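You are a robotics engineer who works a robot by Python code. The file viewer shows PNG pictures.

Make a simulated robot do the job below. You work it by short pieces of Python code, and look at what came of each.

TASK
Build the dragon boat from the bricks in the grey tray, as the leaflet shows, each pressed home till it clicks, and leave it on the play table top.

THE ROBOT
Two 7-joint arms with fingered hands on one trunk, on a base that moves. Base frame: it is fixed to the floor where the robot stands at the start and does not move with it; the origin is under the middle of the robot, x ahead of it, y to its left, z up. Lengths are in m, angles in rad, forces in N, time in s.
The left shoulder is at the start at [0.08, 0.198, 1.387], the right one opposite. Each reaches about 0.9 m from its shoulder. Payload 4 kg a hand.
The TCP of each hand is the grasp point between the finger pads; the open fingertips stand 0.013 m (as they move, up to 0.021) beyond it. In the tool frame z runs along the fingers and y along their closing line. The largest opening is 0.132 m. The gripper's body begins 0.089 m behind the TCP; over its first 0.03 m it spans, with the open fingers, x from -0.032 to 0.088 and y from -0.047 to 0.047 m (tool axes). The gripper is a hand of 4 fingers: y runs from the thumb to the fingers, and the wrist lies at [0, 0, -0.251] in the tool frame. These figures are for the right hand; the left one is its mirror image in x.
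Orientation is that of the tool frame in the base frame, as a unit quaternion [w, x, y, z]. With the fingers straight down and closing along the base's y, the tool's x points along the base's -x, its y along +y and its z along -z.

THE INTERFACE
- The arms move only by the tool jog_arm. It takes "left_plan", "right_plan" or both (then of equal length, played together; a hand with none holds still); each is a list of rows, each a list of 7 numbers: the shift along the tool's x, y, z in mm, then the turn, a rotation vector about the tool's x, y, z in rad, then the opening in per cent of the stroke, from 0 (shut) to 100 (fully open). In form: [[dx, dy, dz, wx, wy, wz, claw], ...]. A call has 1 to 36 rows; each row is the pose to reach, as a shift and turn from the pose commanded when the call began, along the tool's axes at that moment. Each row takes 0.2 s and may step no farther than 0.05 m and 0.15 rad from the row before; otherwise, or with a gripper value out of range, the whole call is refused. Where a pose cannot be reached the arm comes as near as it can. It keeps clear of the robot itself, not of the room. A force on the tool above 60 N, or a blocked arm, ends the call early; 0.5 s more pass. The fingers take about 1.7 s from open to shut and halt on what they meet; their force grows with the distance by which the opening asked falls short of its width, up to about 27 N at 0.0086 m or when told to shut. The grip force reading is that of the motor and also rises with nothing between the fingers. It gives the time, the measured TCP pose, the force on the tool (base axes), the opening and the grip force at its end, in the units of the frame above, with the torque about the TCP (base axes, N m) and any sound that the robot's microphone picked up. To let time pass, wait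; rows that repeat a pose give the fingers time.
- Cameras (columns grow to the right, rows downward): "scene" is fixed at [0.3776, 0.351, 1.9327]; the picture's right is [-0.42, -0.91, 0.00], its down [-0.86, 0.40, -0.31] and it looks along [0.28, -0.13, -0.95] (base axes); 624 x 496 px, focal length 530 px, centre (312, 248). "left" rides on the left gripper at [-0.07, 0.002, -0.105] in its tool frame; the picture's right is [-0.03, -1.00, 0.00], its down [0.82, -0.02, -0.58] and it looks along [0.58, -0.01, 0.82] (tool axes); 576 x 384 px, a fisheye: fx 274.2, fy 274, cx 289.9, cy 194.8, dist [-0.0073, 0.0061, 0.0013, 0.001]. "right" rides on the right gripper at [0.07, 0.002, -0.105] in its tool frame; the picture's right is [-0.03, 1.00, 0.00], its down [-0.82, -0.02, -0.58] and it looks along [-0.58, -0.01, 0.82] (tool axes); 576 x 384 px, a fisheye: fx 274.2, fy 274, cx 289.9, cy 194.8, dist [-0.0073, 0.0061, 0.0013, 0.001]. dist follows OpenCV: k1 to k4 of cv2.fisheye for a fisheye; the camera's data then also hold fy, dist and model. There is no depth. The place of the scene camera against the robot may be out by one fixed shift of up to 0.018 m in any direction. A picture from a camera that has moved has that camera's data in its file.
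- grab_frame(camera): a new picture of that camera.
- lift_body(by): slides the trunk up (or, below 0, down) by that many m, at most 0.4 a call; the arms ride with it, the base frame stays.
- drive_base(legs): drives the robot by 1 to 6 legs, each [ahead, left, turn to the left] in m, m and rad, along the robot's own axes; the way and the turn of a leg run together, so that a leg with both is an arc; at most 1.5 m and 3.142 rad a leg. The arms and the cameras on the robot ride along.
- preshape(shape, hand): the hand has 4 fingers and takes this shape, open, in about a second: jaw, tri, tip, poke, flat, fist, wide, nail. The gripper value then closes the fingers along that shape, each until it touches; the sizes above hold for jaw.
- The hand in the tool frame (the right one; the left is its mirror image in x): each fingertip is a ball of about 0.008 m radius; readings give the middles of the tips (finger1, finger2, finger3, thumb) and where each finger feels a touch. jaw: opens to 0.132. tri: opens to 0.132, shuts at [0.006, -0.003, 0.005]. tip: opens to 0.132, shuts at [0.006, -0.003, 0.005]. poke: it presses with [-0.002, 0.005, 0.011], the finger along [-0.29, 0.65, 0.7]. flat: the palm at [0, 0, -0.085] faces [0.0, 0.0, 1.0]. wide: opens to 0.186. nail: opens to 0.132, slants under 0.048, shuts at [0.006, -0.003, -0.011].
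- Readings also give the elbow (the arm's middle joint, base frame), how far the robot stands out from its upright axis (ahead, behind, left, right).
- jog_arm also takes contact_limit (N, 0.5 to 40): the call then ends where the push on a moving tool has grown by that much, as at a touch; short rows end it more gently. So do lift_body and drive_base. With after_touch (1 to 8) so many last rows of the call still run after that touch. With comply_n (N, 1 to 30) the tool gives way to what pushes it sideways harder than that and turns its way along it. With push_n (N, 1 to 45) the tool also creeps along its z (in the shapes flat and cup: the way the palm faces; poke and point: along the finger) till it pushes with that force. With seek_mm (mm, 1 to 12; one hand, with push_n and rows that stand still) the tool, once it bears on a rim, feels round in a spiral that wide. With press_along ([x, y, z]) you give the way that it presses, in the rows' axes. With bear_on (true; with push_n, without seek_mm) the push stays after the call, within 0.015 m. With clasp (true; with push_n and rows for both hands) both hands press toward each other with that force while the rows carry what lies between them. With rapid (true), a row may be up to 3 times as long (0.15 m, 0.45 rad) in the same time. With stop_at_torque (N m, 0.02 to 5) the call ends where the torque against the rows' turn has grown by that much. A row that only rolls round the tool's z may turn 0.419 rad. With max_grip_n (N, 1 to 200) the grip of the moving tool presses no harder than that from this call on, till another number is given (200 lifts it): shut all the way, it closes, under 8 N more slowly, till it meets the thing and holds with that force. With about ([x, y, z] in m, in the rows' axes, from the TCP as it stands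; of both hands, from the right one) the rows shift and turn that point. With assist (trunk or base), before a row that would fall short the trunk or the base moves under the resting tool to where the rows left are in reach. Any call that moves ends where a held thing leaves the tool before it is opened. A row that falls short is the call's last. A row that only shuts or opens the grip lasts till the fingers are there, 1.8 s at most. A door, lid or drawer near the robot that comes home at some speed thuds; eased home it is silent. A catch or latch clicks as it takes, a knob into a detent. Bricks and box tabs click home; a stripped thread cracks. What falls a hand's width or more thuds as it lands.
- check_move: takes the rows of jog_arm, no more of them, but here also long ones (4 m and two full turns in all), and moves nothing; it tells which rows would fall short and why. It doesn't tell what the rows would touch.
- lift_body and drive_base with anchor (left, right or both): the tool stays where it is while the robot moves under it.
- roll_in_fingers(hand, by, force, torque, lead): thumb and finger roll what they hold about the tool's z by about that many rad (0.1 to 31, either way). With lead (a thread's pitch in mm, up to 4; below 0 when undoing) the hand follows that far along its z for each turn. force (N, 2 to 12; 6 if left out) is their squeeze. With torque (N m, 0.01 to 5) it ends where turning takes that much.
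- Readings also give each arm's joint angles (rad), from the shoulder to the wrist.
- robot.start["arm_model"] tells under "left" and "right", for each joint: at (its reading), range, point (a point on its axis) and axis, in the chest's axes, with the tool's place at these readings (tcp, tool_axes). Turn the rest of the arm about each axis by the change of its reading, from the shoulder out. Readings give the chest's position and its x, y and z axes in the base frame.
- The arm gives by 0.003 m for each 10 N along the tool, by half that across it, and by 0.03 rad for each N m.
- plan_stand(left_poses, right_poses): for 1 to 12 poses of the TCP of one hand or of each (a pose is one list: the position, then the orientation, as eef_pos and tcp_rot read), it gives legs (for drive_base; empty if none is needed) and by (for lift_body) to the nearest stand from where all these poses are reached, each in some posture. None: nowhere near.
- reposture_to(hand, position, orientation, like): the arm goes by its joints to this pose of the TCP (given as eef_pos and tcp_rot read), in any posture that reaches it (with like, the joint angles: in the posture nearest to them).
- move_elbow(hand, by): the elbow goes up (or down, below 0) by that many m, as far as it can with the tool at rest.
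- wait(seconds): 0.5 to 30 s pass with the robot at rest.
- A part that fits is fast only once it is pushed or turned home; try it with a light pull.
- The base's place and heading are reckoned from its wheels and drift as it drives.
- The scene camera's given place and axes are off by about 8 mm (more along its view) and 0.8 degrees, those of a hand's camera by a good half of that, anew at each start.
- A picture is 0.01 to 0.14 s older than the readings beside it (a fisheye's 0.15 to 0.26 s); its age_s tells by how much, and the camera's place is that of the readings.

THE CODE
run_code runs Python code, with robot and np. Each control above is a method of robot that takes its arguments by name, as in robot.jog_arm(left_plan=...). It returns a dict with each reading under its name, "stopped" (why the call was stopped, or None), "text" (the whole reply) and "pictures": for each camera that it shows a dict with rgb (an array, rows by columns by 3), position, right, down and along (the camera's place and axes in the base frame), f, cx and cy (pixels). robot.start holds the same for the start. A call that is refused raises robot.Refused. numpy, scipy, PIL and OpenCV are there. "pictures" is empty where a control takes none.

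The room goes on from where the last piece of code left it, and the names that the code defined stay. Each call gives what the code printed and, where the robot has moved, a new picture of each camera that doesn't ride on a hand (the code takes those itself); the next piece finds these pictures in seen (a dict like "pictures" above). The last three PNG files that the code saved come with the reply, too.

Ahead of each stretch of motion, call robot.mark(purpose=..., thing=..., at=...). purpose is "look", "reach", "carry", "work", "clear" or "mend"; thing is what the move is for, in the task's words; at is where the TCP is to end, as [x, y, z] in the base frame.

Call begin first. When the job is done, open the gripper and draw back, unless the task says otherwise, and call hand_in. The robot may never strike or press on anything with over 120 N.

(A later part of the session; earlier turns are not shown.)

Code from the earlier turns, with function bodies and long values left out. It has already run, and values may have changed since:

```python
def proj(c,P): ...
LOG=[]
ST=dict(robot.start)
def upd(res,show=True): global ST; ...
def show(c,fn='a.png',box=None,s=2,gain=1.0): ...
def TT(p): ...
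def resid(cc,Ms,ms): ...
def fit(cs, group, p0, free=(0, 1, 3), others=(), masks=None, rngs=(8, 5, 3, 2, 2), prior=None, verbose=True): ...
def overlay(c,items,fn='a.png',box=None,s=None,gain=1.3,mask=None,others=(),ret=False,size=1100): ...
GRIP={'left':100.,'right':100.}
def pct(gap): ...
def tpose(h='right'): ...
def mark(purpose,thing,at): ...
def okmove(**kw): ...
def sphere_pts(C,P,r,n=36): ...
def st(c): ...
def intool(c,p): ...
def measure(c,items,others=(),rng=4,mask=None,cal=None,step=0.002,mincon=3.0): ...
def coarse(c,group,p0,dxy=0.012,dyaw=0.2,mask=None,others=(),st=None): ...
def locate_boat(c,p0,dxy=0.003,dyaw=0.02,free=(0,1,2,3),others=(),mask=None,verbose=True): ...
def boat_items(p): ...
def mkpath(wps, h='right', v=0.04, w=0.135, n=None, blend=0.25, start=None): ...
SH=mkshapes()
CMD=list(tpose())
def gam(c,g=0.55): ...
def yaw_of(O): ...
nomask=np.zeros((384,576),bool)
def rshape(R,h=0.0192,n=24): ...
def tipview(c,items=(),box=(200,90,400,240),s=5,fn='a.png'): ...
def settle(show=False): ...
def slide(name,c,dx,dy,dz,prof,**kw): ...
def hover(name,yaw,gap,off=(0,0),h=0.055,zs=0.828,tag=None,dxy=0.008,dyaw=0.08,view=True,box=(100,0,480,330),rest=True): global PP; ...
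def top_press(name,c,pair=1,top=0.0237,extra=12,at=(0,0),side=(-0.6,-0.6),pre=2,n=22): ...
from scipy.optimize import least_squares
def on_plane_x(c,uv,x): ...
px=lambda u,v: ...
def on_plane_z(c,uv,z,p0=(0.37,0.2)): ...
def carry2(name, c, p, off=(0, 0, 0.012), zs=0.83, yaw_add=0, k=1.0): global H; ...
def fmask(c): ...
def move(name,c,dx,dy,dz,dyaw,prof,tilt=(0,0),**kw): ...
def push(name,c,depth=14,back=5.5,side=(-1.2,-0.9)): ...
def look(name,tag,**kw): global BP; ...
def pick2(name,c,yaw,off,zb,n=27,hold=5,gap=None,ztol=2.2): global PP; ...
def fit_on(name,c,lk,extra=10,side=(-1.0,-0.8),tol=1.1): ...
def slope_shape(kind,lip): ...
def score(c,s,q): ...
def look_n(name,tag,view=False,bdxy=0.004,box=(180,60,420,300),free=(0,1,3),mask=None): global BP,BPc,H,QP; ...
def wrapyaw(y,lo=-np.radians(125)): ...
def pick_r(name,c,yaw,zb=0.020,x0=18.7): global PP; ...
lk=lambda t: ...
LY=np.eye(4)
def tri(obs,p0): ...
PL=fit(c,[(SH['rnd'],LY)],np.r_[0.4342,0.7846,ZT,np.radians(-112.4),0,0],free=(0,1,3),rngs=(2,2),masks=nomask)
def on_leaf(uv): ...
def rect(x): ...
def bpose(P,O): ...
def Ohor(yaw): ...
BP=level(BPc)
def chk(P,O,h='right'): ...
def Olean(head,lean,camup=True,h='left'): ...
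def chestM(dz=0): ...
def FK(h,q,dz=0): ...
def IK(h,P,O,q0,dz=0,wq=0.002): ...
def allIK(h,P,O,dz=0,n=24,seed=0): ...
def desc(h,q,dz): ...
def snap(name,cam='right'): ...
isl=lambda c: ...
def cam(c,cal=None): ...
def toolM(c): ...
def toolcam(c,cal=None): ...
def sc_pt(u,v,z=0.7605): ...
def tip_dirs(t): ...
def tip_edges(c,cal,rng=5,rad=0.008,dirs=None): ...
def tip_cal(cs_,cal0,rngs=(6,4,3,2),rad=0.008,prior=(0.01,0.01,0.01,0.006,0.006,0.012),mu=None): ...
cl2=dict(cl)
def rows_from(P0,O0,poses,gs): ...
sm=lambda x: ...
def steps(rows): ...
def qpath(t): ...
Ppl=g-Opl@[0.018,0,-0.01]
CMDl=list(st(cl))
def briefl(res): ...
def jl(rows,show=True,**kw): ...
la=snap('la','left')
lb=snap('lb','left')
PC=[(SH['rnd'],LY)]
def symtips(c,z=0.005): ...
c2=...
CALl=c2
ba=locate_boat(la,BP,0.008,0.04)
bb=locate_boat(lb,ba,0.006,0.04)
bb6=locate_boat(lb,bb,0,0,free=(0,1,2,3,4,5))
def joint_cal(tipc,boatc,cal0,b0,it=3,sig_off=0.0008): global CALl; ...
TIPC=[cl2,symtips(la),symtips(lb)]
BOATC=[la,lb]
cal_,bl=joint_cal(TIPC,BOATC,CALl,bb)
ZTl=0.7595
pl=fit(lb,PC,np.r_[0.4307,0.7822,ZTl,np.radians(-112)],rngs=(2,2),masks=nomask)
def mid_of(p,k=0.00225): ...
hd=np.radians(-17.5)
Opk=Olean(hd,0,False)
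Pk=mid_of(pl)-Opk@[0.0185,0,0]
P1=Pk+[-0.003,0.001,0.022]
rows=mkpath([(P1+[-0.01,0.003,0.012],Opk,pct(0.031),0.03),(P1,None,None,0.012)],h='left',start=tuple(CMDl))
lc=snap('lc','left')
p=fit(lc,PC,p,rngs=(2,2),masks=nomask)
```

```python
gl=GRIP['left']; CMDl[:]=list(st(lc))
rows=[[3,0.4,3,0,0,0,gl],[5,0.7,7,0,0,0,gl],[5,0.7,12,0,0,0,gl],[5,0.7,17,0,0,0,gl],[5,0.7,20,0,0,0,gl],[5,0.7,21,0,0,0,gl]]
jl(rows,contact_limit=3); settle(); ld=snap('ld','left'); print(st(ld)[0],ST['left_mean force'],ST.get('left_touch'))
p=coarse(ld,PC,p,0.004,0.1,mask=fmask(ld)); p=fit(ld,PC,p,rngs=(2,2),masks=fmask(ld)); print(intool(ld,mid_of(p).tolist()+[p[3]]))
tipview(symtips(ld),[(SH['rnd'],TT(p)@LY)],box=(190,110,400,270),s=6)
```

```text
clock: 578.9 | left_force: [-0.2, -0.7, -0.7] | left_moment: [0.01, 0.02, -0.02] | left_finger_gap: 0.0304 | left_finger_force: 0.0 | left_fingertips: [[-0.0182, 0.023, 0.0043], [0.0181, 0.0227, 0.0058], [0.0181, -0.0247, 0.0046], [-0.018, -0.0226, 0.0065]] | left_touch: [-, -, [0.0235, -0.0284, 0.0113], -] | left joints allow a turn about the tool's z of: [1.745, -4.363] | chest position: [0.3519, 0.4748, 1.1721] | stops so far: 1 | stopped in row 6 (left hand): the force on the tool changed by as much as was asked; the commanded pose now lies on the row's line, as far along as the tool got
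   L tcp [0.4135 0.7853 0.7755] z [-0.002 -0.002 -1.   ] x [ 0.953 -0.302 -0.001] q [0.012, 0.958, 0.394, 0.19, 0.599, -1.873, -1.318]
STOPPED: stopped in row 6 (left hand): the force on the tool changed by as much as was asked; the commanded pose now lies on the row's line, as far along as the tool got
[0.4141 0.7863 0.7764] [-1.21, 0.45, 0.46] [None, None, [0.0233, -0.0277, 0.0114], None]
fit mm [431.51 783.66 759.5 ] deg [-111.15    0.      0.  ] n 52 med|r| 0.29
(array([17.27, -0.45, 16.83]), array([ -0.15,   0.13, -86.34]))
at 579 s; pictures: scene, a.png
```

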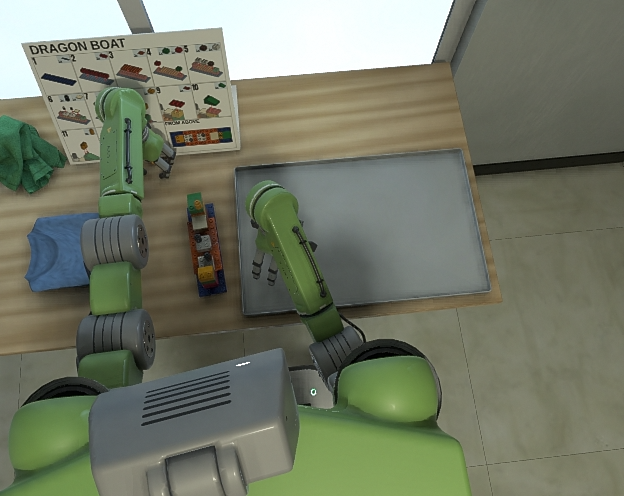

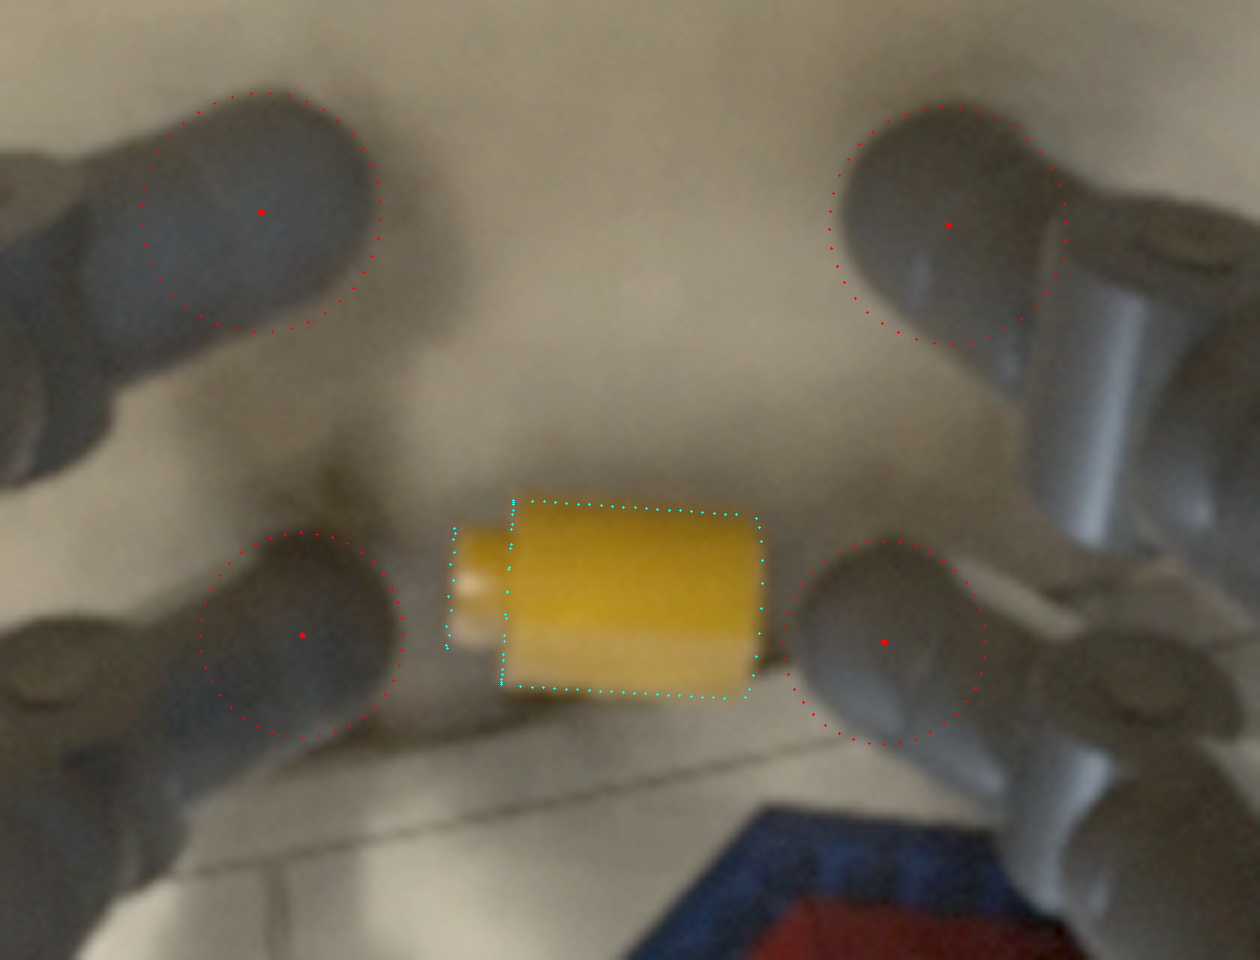

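```python
CMDl[:]=list(st(ld)); g27=pct(0.0275)
jl([[-0.9,-0.3,1.2,0,0,0,g27],[-0.9,-0.3,1.9,0,0,0,g27],[-0.9,-0.3,1.9,0,0,0,0]],max_grip_n=7); settle(); le=snap('le','left'); print(st(le)[0],ST['left_mean force'],ST.get('left_touch'),ST['left_finger_force'],ST['left_finger_gap'])
p=fit(le,PC,p,rngs=(3,2,2),masks=fmask(le)); print(intool(le,mid_of(p).tolist()+[p[3]]))
tipview(le,[(SH['rnd'],TT(p)@LY)],box=(190,110,400,270),s=6)
```

```text
clock: 585.2 | left_force: [0.5, -0.7, -0.3] | left_moment: [0.03, 0.02, 0.04] | left_finger_gap: 0.0062 | left_finger_force: 6.7 | left_fingertips: [[-0.0182, 0.0062, 0.0039], [0.0182, 0.017, 0.0048], [0.018, -0.0141, 0.0053], [-0.0181, -0.0047, 0.0047]] | left_touch: [-, [0.0186, 0.013, 0.0038], [0.0176, -0.0106, 0.0054], -] | left joints allow a turn about the tool's z of: [1.745, -4.363] | chest position: [0.3528, 0.474, 1.1688] | stops so far: 1
   L tcp [0.4138 0.787  0.7758] z [-0.002 -0.002 -1.   ] x [ 0.953 -0.302 -0.001] q [0.014, 0.941, 0.391, 0.237, 0.616, -1.908, -1.302]
[0.4143 0.7856 0.7739] [0.06, -0.05, -0.17] [None, [0.0192, 0.0117, 0.0038], [0.018, -0.0106, 0.005], None] 7.2 0.0062
fit mm [434.33 784.37 759.5 ] deg [-111.39    0.      0.  ] n 14 med|r| 0.64
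(array([19.34, -2.68, 14.37]), array([  0.06,   0.18, -86.17]))
at 586 s; pictures: scene, a.png
```

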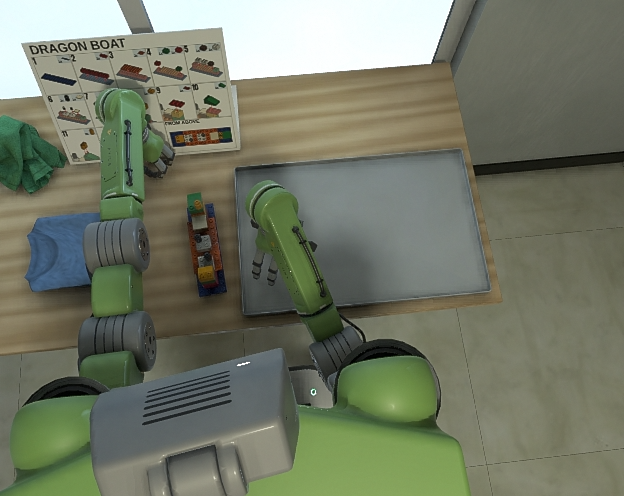

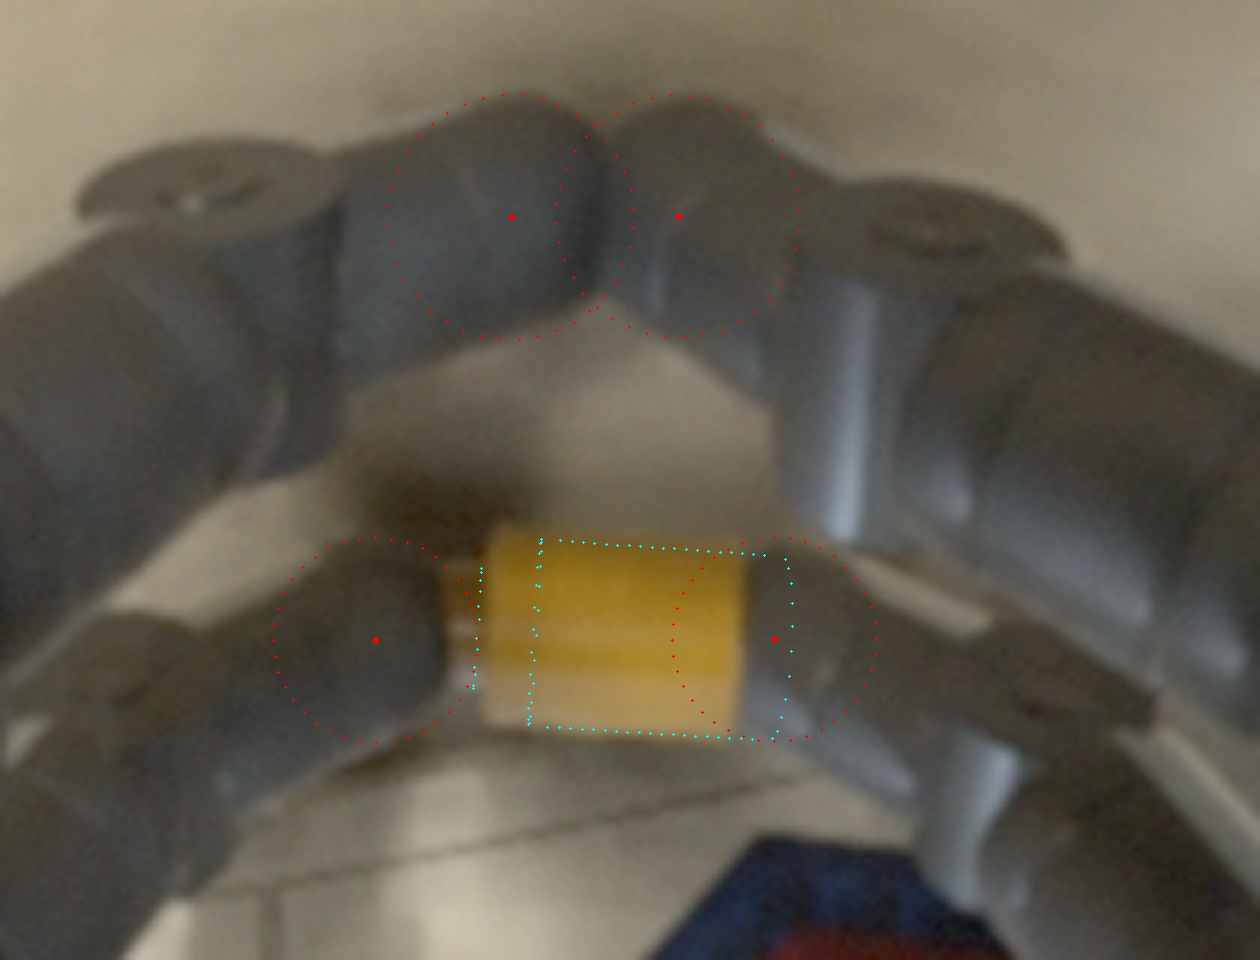

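```python
CMDl[:]=list(st(le)); P0,O0=CMDl
S=np.array([0.352,0.800]); hd2=BP[3]; O2=Olean(hd2,0,False); P2=np.r_[S-(O2@[0.018,0,0])[:2],0.7752]
rows=mkpath([(P0+[-0.008,0.002,0.008],None,0,0.008),(P2+[0.012,-0.002,0.010],O2,None,0.022),(P2,None,None,0.007)],h='left',start=(P0,O0)); print(len(rows),steps([[float(x) for x in r] for r in rows]))
assert okmove(left_plan=rows)
mark('carry','yellow round brick',P2)
jl(rows+[rows[-1]]); settle(); lf=snap('lf','left'); print(st(lf)[0],ST['left_mean force'],ST.get('left_touch'))
show(gam(lf,0.8),'a.png',s=2,gain=1.2)
```

```text
9 (np.float64(18.0), 0.125)
clock: 590.1 | left_force: [0.0, 0.6, 0.7] | left_moment: [-0.03, 0.02, 0.01] | left_finger_gap: 0.0062 | left_finger_force: 7.0 | left_fingertips: [[-0.0182, 0.0062, 0.0039], [0.0182, 0.017, 0.0048], [0.018, -0.0141, 0.0053], [-0.0181, -0.0047, 0.0047]] | left_touch: [-, [0.0183, 0.0111, 0.004], [0.0178, -0.0117, 0.0053], -] | left joints allow a turn about the tool's z of: [2.443, -3.84] | chest position: [0.3535, 0.4746, 1.17] | stops so far: 1
   L tcp [0.3325 0.7997 0.7759] z [-0.002  0.002 -1.   ] x [ 0.993  0.115 -0.002] q [0.042, 0.326, 1.072, 0.326, 0.735, -2.138, -0.784]
[0.3316 0.799  0.7759] [0.19, 0.04, 0.18] [None, [0.0181, 0.0121, 0.004], [0.0184, -0.0107, 0.0045], None]
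at 591 s; pictures: scene, a.png
```

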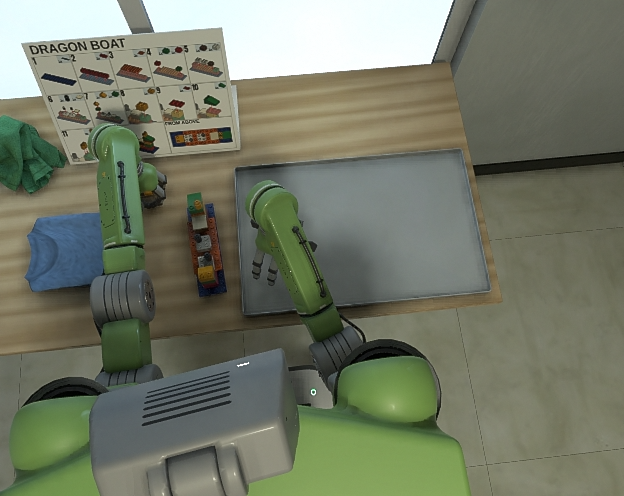

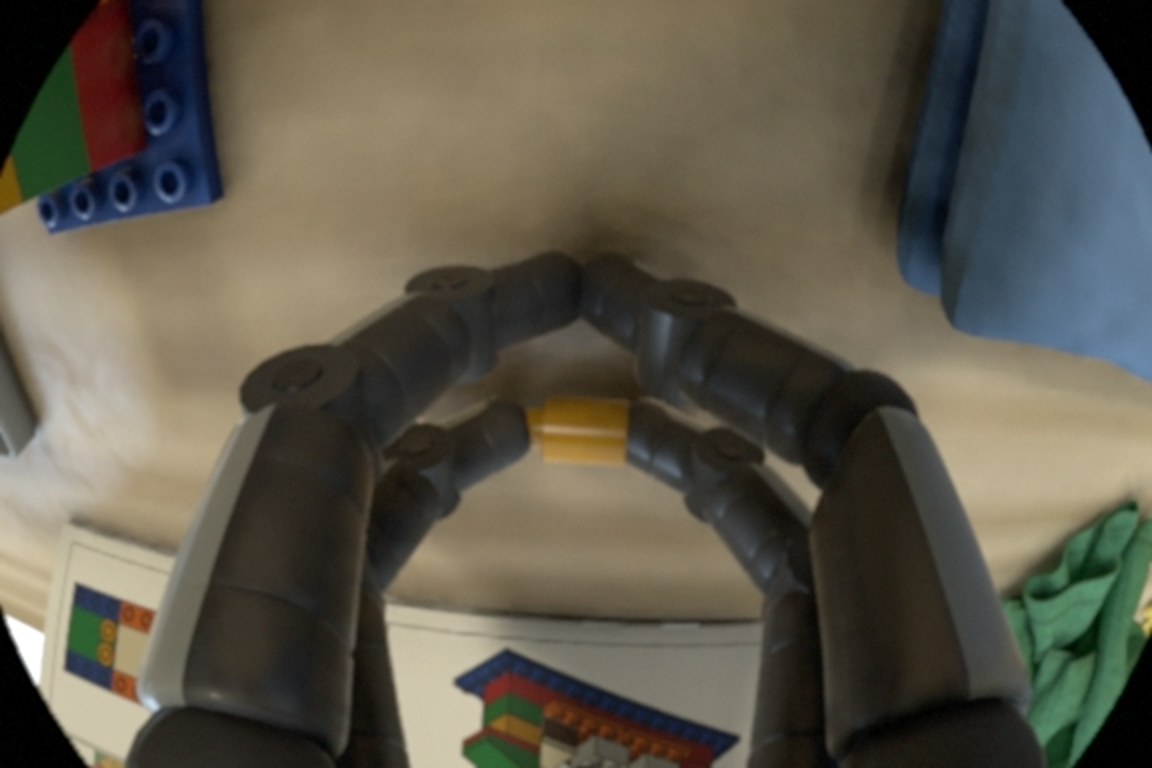

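```python
CMDl[:]=list(st(lf))
jl([[0,0,1.2,0,0,0,0],[0,0,2.2,0,0,0,0],[0,0,3.0,0,0,0,0],[0,0,3.0,0,0,0,0]],contact_limit=2.5); lg=snap('lg','left'); print(st(lg)[0],ST['left_mean force'],ST.get('left_touch'))
mark('clear','yellow round brick',st(lg)[0]+[0,0,0.03])
CMDl[:]=list(st(lg))
rows=[[0,0,0,0,0,0,pct(x)] for x in (0.012,0.018,0.024,0.030,0.036)]+[[0,0,-z,0,0,0,pct(0.036)] for z in (1,8,22,32,35)]
jl(rows); settle(); lh=snap('lh','left'); print(st(lh)[0])
p=np.r_[S,ZTl,hd2-np.pi/2]; p=coarse(lh,PC,p,0.012,0.4,mask=fmask(lh)); p=fit(lh,PC,p,rngs=(2,2),masks=fmask(lh)); pl=p
overlay(gam(lh,0.8),[(SH['rnd'],TT(p)@LY)],'a.png',gain=1.2,box=(140,60,440,300),s=4)
```

```text
clock: 594.0 | left_force: [-1.2, -0.5, 1.2] | left_moment: [-0.04, 0.0, -0.02] | left_finger_gap: 0.0062 | left_finger_force: 7.1 | left_fingertips: [[-0.0182, 0.0062, 0.0039], [0.0182, 0.017, 0.0048], [0.018, -0.0141, 0.0053], [-0.0181, -0.0047, 0.0047]] | left_touch: [-, [0.0193, 0.0128, 0.0061], [0.0179, -0.0115, 0.0047], -] | left joints allow a turn about the tool's z of: [2.443, -3.84] | chest position: [0.3533, 0.4745, 1.17] | stops so far: 1
   L tcp [0.3337 0.7987 0.7749] z [-0.002  0.002 -1.   ] x [ 0.993  0.115 -0.002] q [0.042, 0.326, 1.066, 0.328, 0.733, -2.133, -0.785]
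[0.3332 0.7993 0.7724] [0.19, 0.04, 0.18] [None, [0.0193, 0.0128, 0.0061], [0.0179, -0.0115, 0.0047], None]
clock: 597.5 | left_force: [-0.6, 0.0, -0.2] | left_moment: [0.02, 0.02, 0.01] | left_finger_gap: 0.0359 | left_finger_force: 0.1 | left_fingertips: [[-0.0183, 0.0264, 0.0052], [0.0179, 0.0269, 0.0047], [0.0179, -0.0266, 0.0053], [-0.019, -0.0265, 0.0053]] | left joints allow a turn about the tool's z of: [2.793, -3.84] | chest position: [0.3536, 0.4746, 1.17] | stops so far: 1
   L tcp [0.3322 0.7979 0.8085] z [-0.002  0.002 -1.   ] x [ 0.993  0.115 -0.002] q [0.038, 0.339, 1.152, 0.284, 0.785, -2.22, -0.73]
[0.3319 0.798  0.8077]
fit mm [349.53 805.23 759.5 ] deg [-83.78   0.     0.  ] n 38 med|r| 0.15
at 598 s; pictures: scene, a.png
```

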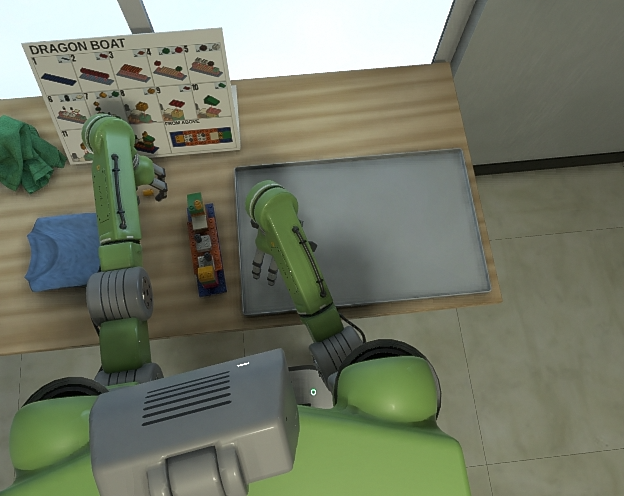

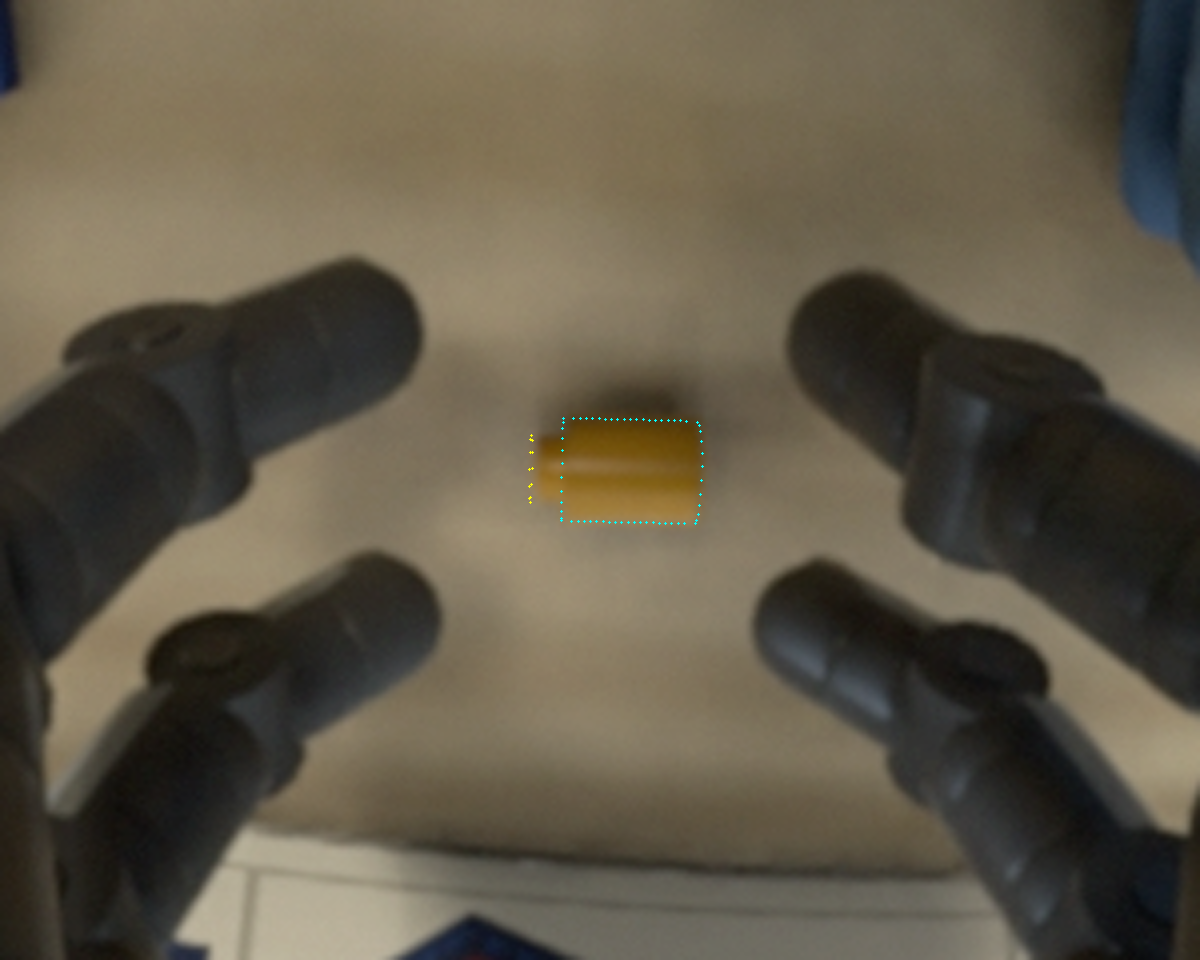

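```python
CMDl[:]=list(st(lh)); P0,O0=CMDl
O3=Olean(pl[3]+np.pi,0,False); print(O3[:,0],np.cos(pl[3]),np.sin(pl[3]))
P3=mid_of(pl,0.0025)-O3@[0.018,0,0]; P3[2]=0.7555
mark('reach','yellow round brick',P3)
rows=mkpath([(np.r_[P3[:2],0.808],O3,pct(0.06),0.02)],h='left',start=(P0,O0)); assert okmove(left_plan=rows); jl(rows)
res=robot.preshape(shape='nail',hand='left'); LOG.append(res['text']); upd(res,False); GRIP['left']=100; briefl(res)
g26=pct(0.027)
rows=[[0,0,z,0,0,0,pct(gp)] for z,gp in zip((1,3,6,10,15,21,27,32,35,35),(0.117,0.10,0.085,0.07,0.055,0.04,0.027,0.027,0.027,0.027))]
jl(rows); settle(); li=snap('li','left'); print(st(li)[0])
p=coarse(li,PC,pl,0.006,0.1,mask=fmask(li)); p=fit(li,PC,p,rngs=(2,2),masks=fmask(li)); print(intool(li,mid_of(p,0.0025).tolist()+[p[3]]))
tipview(li,[(SH['rnd'],TT(p)@LY)],box=(190,110,400,290),s=6)
```

```text
[-0.1084  0.9941  0.    ] 0.10835665447498484 -0.9941120839377161
clock: 601.2 | left_force: [-0.2, -0.4, -0.6] | left_moment: [0.03, 0.01, 0.04] | left_finger_gap: 0.0589 | left_finger_force: 0.1 | left_fingertips: [[-0.0178, 0.0375, 0.006], [0.018, 0.0384, 0.0053], [0.0184, -0.0369, 0.0042], [-0.0175, -0.0385, 0.0042]] | left joints allow a turn about the tool's z of: [4.189, -2.269] | chest position: [0.3523, 0.4746, 1.1674] | stops so far: 1
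   L tcp [0.3525 0.7835 0.808 ] z [ 0.001 -0.003 -1.   ] x [-0.109  0.994 -0.003] q [0.016, 0.487, 1.161, 0.019, 0.688, -2.047, 0.759]
clock: 602.1 | left_force: [0.1, -0.5, 0.1] | left_moment: [-0.02, -0.01, -0.01] | left_finger_gap: 0.1268 | left_finger_force: 0.1 | left_fingertips: [[-0.0177, 0.0735, 0.0055], [0.0185, 0.0724, 0.0052], [0.0186, -0.0725, 0.0063], [-0.0177, -0.0732, 0.0059]] | chest position: [0.3522, 0.4746, 1.1674] | stops so far: 1
   L tcp [0.3525 0.7835 0.8081] z [ 0.001 -0.003 -1.   ] x [-0.108  0.994 -0.003] q [0.016, 0.487, 1.161, 0.021, 0.688, -2.046, 0.756]
clock: 604.6 | left_force: [0.0, 0.7, 0.0] | left_moment: [0.03, -0.03, 0.0] | left_finger_gap: 0.0267 | left_finger_force: 0.1 | left_fingertips: [[-0.0177, 0.0204, -0.011], [0.0183, 0.0212, -0.0115], [0.0179, -0.0199, -0.0114], [-0.0177, -0.0212, -0.0108]] | left joints allow a turn about the tool's z of: [4.014, -2.269] | chest position: [0.3529, 0.474, 1.1645] | stops so far: 1
   L tcp [0.3516 0.7851 0.7738] z [ 0.001 -0.003 -1.   ] x [-0.108  0.994 -0.003] q [0.014, 0.457, 1.066, 0.119, 0.667, -2.007, 0.737]
[0.352  0.7833 0.7737]
fit mm [350.12 803.95 759.5 ] deg [-85.91   0.     0.  ] n 55 med|r| 0.4
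(array([18.27,  0.28, 14.23]), array([-0.03,  0.05,  2.19]))
at 605 s; pictures: scene, a.png
```

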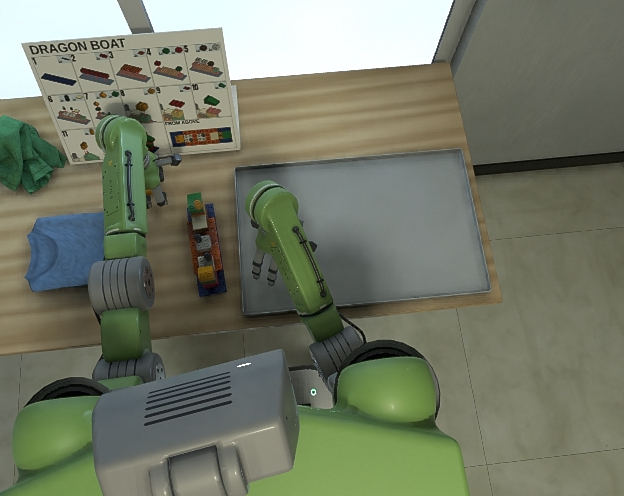

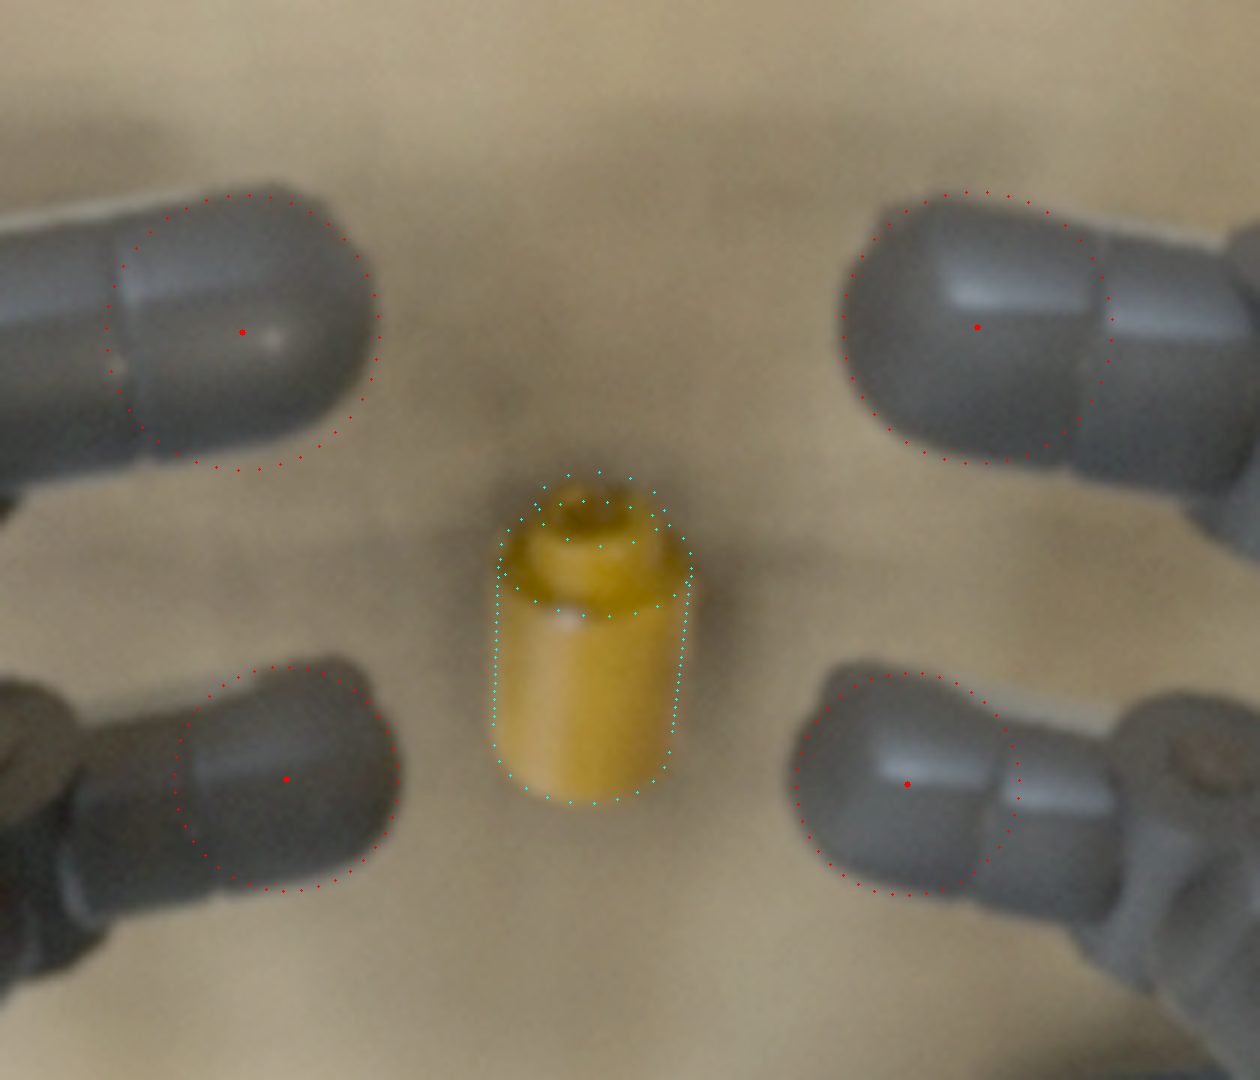

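```python
ZTl=0.7586
p=fit([lh,li],PC,np.r_[p[:2],ZTl,p[3]],rngs=(2,2),masks=[fmask(lh),fmask(li)])
p=fit(li,PC,np.r_[p[:2],ZTl,p[3]],free=(0,1),rngs=(2,2),masks=fmask(li)); it=intool(li,mid_of(p,0.0025).tolist()+[p[3]]); print(it)
CMDl[:]=list(st(li)); gl=GRIP['left']; dx,dy=it[0][0]-18,it[0][1]; wz=np.radians(it[1][2])
jl([[dx*a,dy*a,z,0,0,wz*a,gl] for a,z in ((0.5,3),(1,8),(1,13),(1,16),(1,16.5))],show=False)
jl([[0,0,0,0,0,0,gl]]*3,push_n=3); settle(); lj=snap('lj','left'); print(st(lj)[0],ST['left_mean force'],ST.get('left_touch'))
p=fit(lj,PC,p,rngs=(3,2,2),masks=fmask(lj)); print(intool(lj,mid_of(p,0.0025).tolist()+[p[3]]))
tipview(lj,[(SH['rnd'],TT(p)@LY)],box=(190,110,400,290),s=6)
```

```text
fit mm [350.04 805.27 758.6 ] deg [-85.46   0.     0.  ] n 103 med|r| 0.4
fit mm [350.05 804.82 758.6 ] deg [-85.46   0.     0.  ] n 57 med|r| 0.38
(array([19.14,  0.32, 15.13]), array([-0.03,  0.05,  1.74]))
clock: 607.0 | left_force: [-1.6, -0.3, 4.6] | left_mean force: [-0.2, -0.43, 3.13] | left_moment: [0.02, 0.01, 0.01] | left_finger_gap: 0.0273 | left_finger_force: 0.1 | left_fingertips: [[-0.0177, 0.0212, -0.011], [0.0182, 0.0219, -0.0109], [0.0181, -0.0223, -0.0108], [-0.0176, -0.0218, -0.0113]] | left_touch: [[-0.0178, 0.0176, -0.0031], -, [0.0195, -0.0171, -0.0024], [-0.018, -0.022, -0.003]] | left joints allow a turn about the tool's z of: [3.84, -2.269] | chest position: [0.3527, 0.4739, 1.1614] | stops so far: 1
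   L tcp [0.3525 0.7865 0.7573] z [ 0.006 -0.002 -1.   ] x [-0.081  0.997 -0.002] q [0.019, 0.45, 1.014, 0.164, 0.656, -1.981, 0.688]
[0.3525 0.7866 0.7555] [-0.48, -0.29, 3.69] [[-0.0167, 0.0172, -0.0028], None, [0.019, -0.0182, -0.0031], [-0.0181, -0.0231, -0.0031]]
fit mm [350.04 804.98 758.6 ] deg [-84.02   0.     0.  ] n 58 med|r| 0.38
(array([16.05, -0.87, -3.17]), array([ 0.23,  0.18, -1.31]))
at 608 s; pictures: scene, a.png
```

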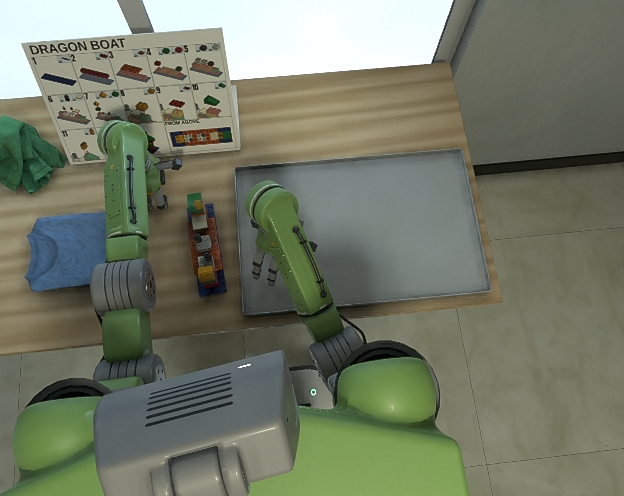

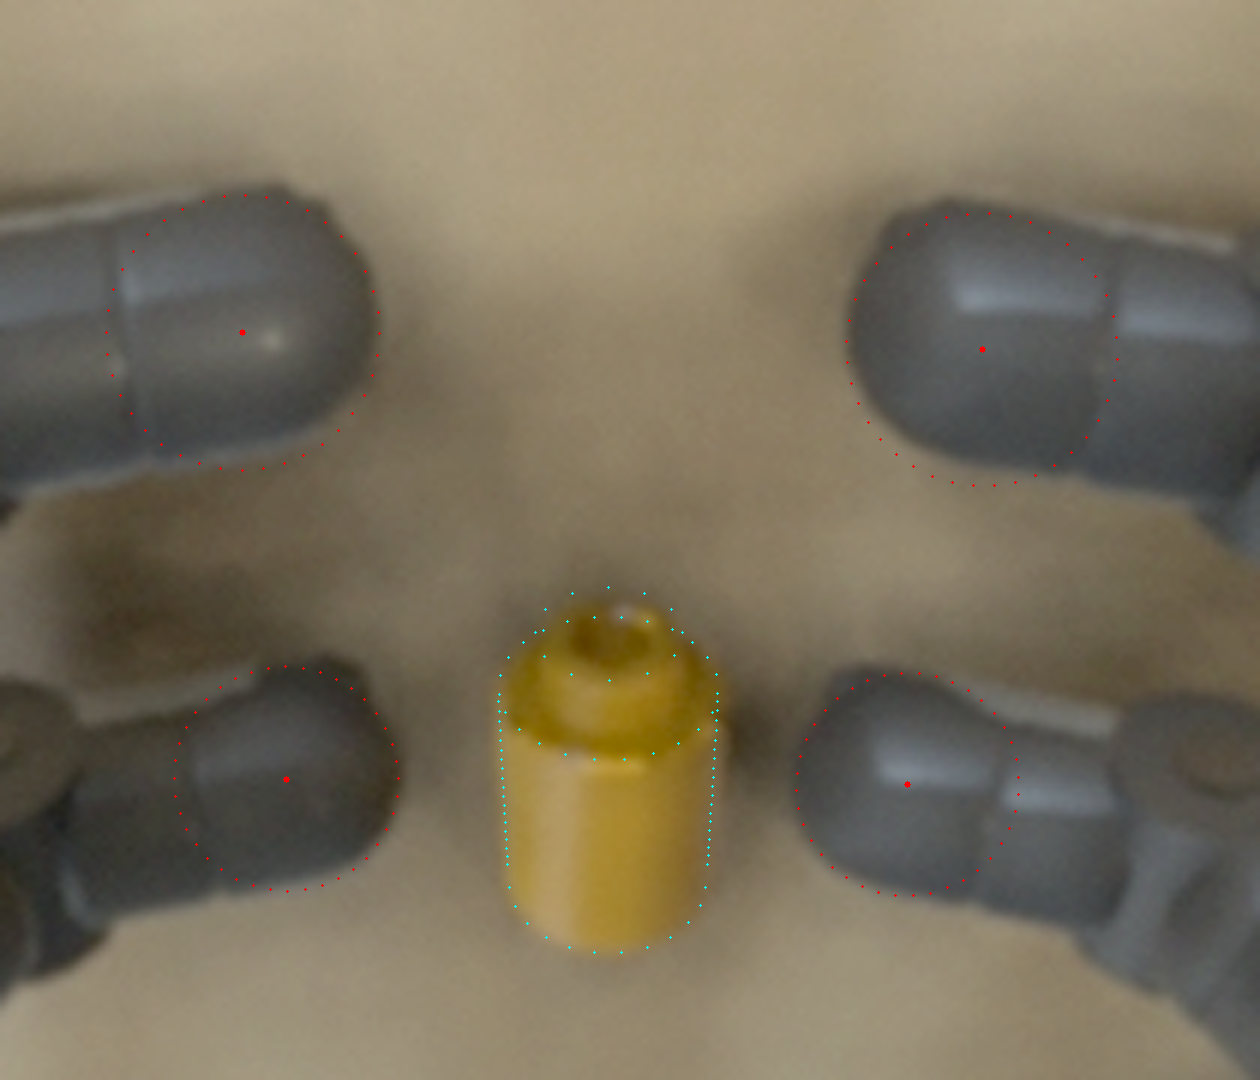

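```python
CMDl[:]=list(st(lj))
jl([[-2.0,-0.6,0,0,0,0,gl],[-2.0,-0.6,0,0,0,0,gl],[-2.0,-0.6,0,0,0,0,0]],push_n=2.5,max_grip_n=8)
jl([[0,0,0,0,0,0,0]]*2,max_grip_n=16); settle(); lk=snap('lk','left'); print(st(lk)[0],ST['left_mean force'],ST.get('left_touch'))
p=fit(lk,PC,p,rngs=(3,2,2),masks=nomask); print(intool(lk,mid_of(p,0.0025).tolist()+[p[3]]))
tipview(lk,[(SH['rnd'],TT(p)@LY)],box=(190,110,400,290),s=6)
```

```text
clock: 608.6 | left_force: [0.1, 0.1, 2.9] | left_mean force: [-0.47, 0.78, 2.43] | left_moment: [0.05, 0.03, 0.02] | left_finger_gap: 0.0156 | left_finger_force: 0.2 | left_fingertips: [[-0.0176, 0.0143, -0.011], [0.0186, 0.0152, -0.0099], [0.0175, -0.0137, -0.0112], [-0.0172, -0.0148, -0.0109]] | left_touch: [-, [0.0183, 0.011, -0.0066], [0.0194, -0.0108, -0.0064], -] | left joints allow a turn about the tool's z of: [3.84, -2.269] | chest position: [0.353, 0.4741, 1.1614] | stops so far: 1
   L tcp [0.3514 0.7832 0.7572] z [ 0.006 -0.002 -1.   ] x [-0.081  0.997 -0.002] q [0.016, 0.447, 1.018, 0.162, 0.656, -1.983, 0.693]
clock: 609.6 | left_force: [-1.0, 0.3, 4.0] | left_mean force: [-0.14, -0.02, 2.63] | left_moment: [-0.02, -0.01, 0.0] | left_finger_gap: 0.0035 | left_finger_force: 10.6 | left_fingertips: [[-0.0186, 0.0062, -0.0102], [0.0178, 0.016, -0.0111], [0.0182, -0.0153, -0.0111], [-0.0179, -0.007, -0.0098]] | left_touch: [-, [0.0182, 0.0085, -0.0094], [0.0188, -0.0087, -0.0114], -] | left joints allow a turn about the tool's z of: [3.84, -2.269] | chest position: [0.3528, 0.4741, 1.1614] | stops so far: 1
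   L tcp [0.3512 0.7826 0.7575] z [ 0.006 -0.002 -1.   ] x [-0.081  0.997 -0.002] q [0.016, 0.445, 1.021, 0.164, 0.656, -1.983, 0.693]
[0.3517 0.7841 0.7557] [0.14, 0.23, 1.35] [None, [0.0183, 0.008, -0.012], [0.018, -0.0067, -0.0136], None]
fit mm [350.27 806.45 758.6 ] deg [-86.68   0.     0.  ] n 53 med|r| 0.42
(array([19.85,  0.29, -2.98]), array([0.17, 0.24, 1.18]))
at 610 s; pictures: scene, a.png
```

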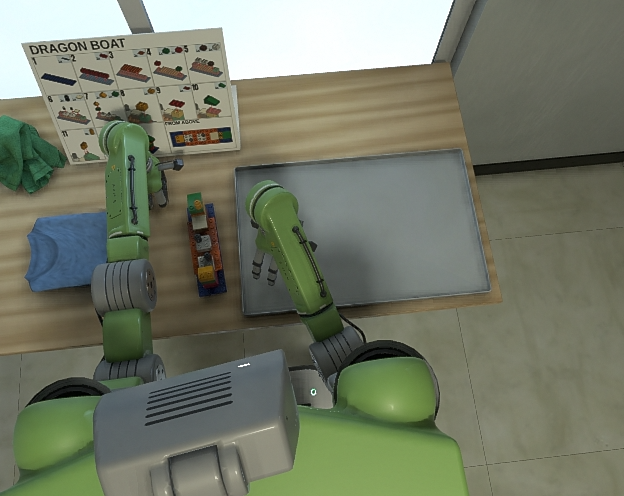

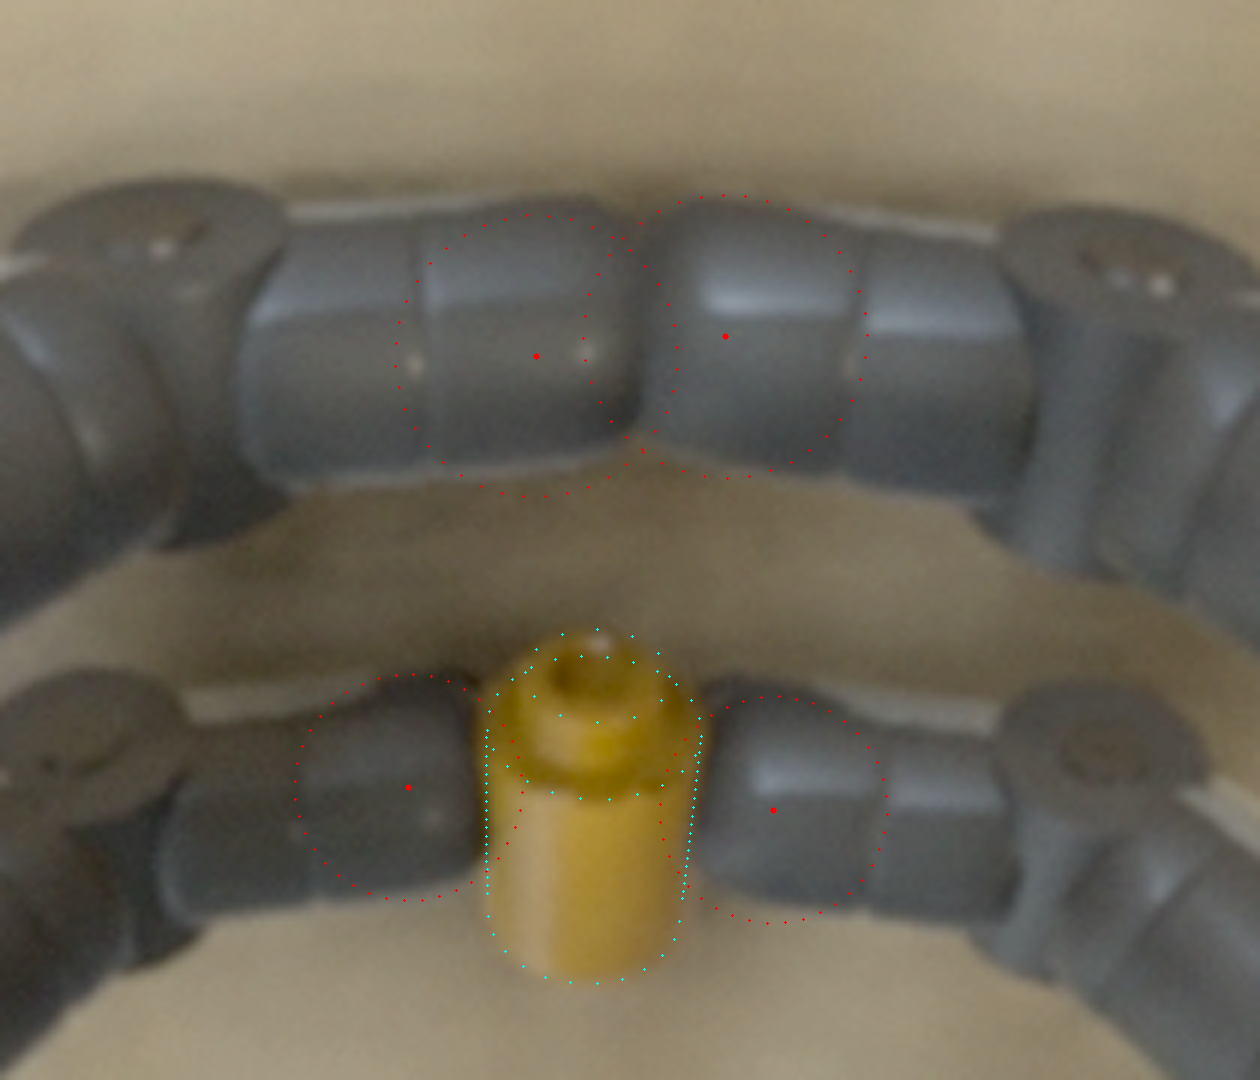

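```python
pz=fit(lk,PC,np.r_[0.3503,0.80498,ZTl+0.0015,p[3]],free=(0,2,3),rngs=(2,2),masks=nomask); print(intool(lk,mid_of(pz,0.0025).tolist()+[pz[3]]))
pa=fit(lk,PC,pz,free=(0,1,2,3),rngs=(2,2),masks=nomask)
Hl=np.linalg.inv(toolM(lk))@TT(pz)@LY; print(Hl)
CMDl[:]=list(st(lk)); mark('carry','yellow round brick',Ppl)
jl([[0,0,-z,0,0,0,0] for z in (3,10,18,24)])
res=robot.lift_body(by=0.12); LOG.append(res['text']); upd(res,False); briefl(res); print(res['stopped'],tpose()[0]); CMD[:]=list(tpose())
settle(); ll=snap('ll','left'); CMDl[:]=list(st(ll)); rl=snap('rl'); print(st(ll)[0],ST.get('left_touch'),ST['left_finger_force'])
tipview(ll,[(SH['rnd'],toolM(ll)@Hl)],box=(240,190,340,290),s=10)
show(gam(rl,0.8),'b.png',s=2,gain=1.2)
```

```text
fit mm [350.41 804.98 759.85] deg [-86.8   0.    0. ] n 54 med|r| 0.43
(array([18.37,  0.32, -4.22]), array([0.17, 0.24, 1.31]))
fit mm [350.29 806.16 758.86] deg [-86.88   0.     0.  ] n 56 med|r| 0.39
[[ 0.0042 -0.0228 -0.9997  0.0304]
 [-0.0029  0.9997 -0.0228  0.0006]
 [ 1.      0.003   0.0042 -0.0118]
 [ 0.      0.      0.      1.    ]]
clock: 610.9 | left_force: [0.2, -0.2, -0.2] | left_moment: [0.01, 0.0, 0.0] | left_finger_gap: 0.0036 | left_finger_force: 16.0 | left_fingertips: [[-0.0172, 0.0041, -0.0126], [0.0182, 0.0131, -0.0114], [0.0188, -0.0125, -0.0126], [-0.0187, -0.0065, -0.0126]] | left_touch: [-, [0.0178, 0.0082, -0.0124], [0.0182, -0.0071, -0.0136], -] | left joints allow a turn about the tool's z of: [3.84, -2.269] | chest position: [0.3543, 0.4736, 1.1593] | stops so far: 1 | stopped in row 2 (left hand): the held thing left the tool; the commanded pose is now the measured one
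   L tcp [0.3524 0.7847 0.7552] z [ 0.006 -0.002 -1.   ] x [-0.081  0.997 -0.002] q [0.016, 0.442, 1.011, 0.187, 0.665, -1.998, 0.702]
STOPPED: stopped in row 2 (left hand): the held thing left the tool; the commanded pose is now the measured one
clock: 612.8 | left_force: [-0.1, -0.3, 0.1] | left_moment: [0.0, 0.01, -0.01] | left_finger_gap: 0.0036 | left_finger_force: 15.9 | left_fingertips: [[-0.0172, 0.0041, -0.0126], [0.0182, 0.0131, -0.0114], [0.0188, -0.0125, -0.0126], [-0.0187, -0.0065, -0.0126]] | left_touch: [-, [0.0176, 0.0077, -0.0122], [0.0188, -0.0069, -0.0134], -] | chest position: [0.3526, 0.4739, 1.2782] | stops so far: 1
   L tcp [0.3533 0.7843 0.8757] z [ 0.006 -0.002 -1.   ] x [-0.081  0.997 -0.002] q [0.016, 0.447, 1.037, 0.14, 0.653, -1.977, 0.689]
None [0.1607 0.4994 0.94  ]
[0.3514 0.7831 0.8744] [None, [0.0183, 0.0078, -0.0122], [0.0181, -0.007, -0.0125], None] 16.3
at 613 s; pictures: scene, a.png, b.png
```

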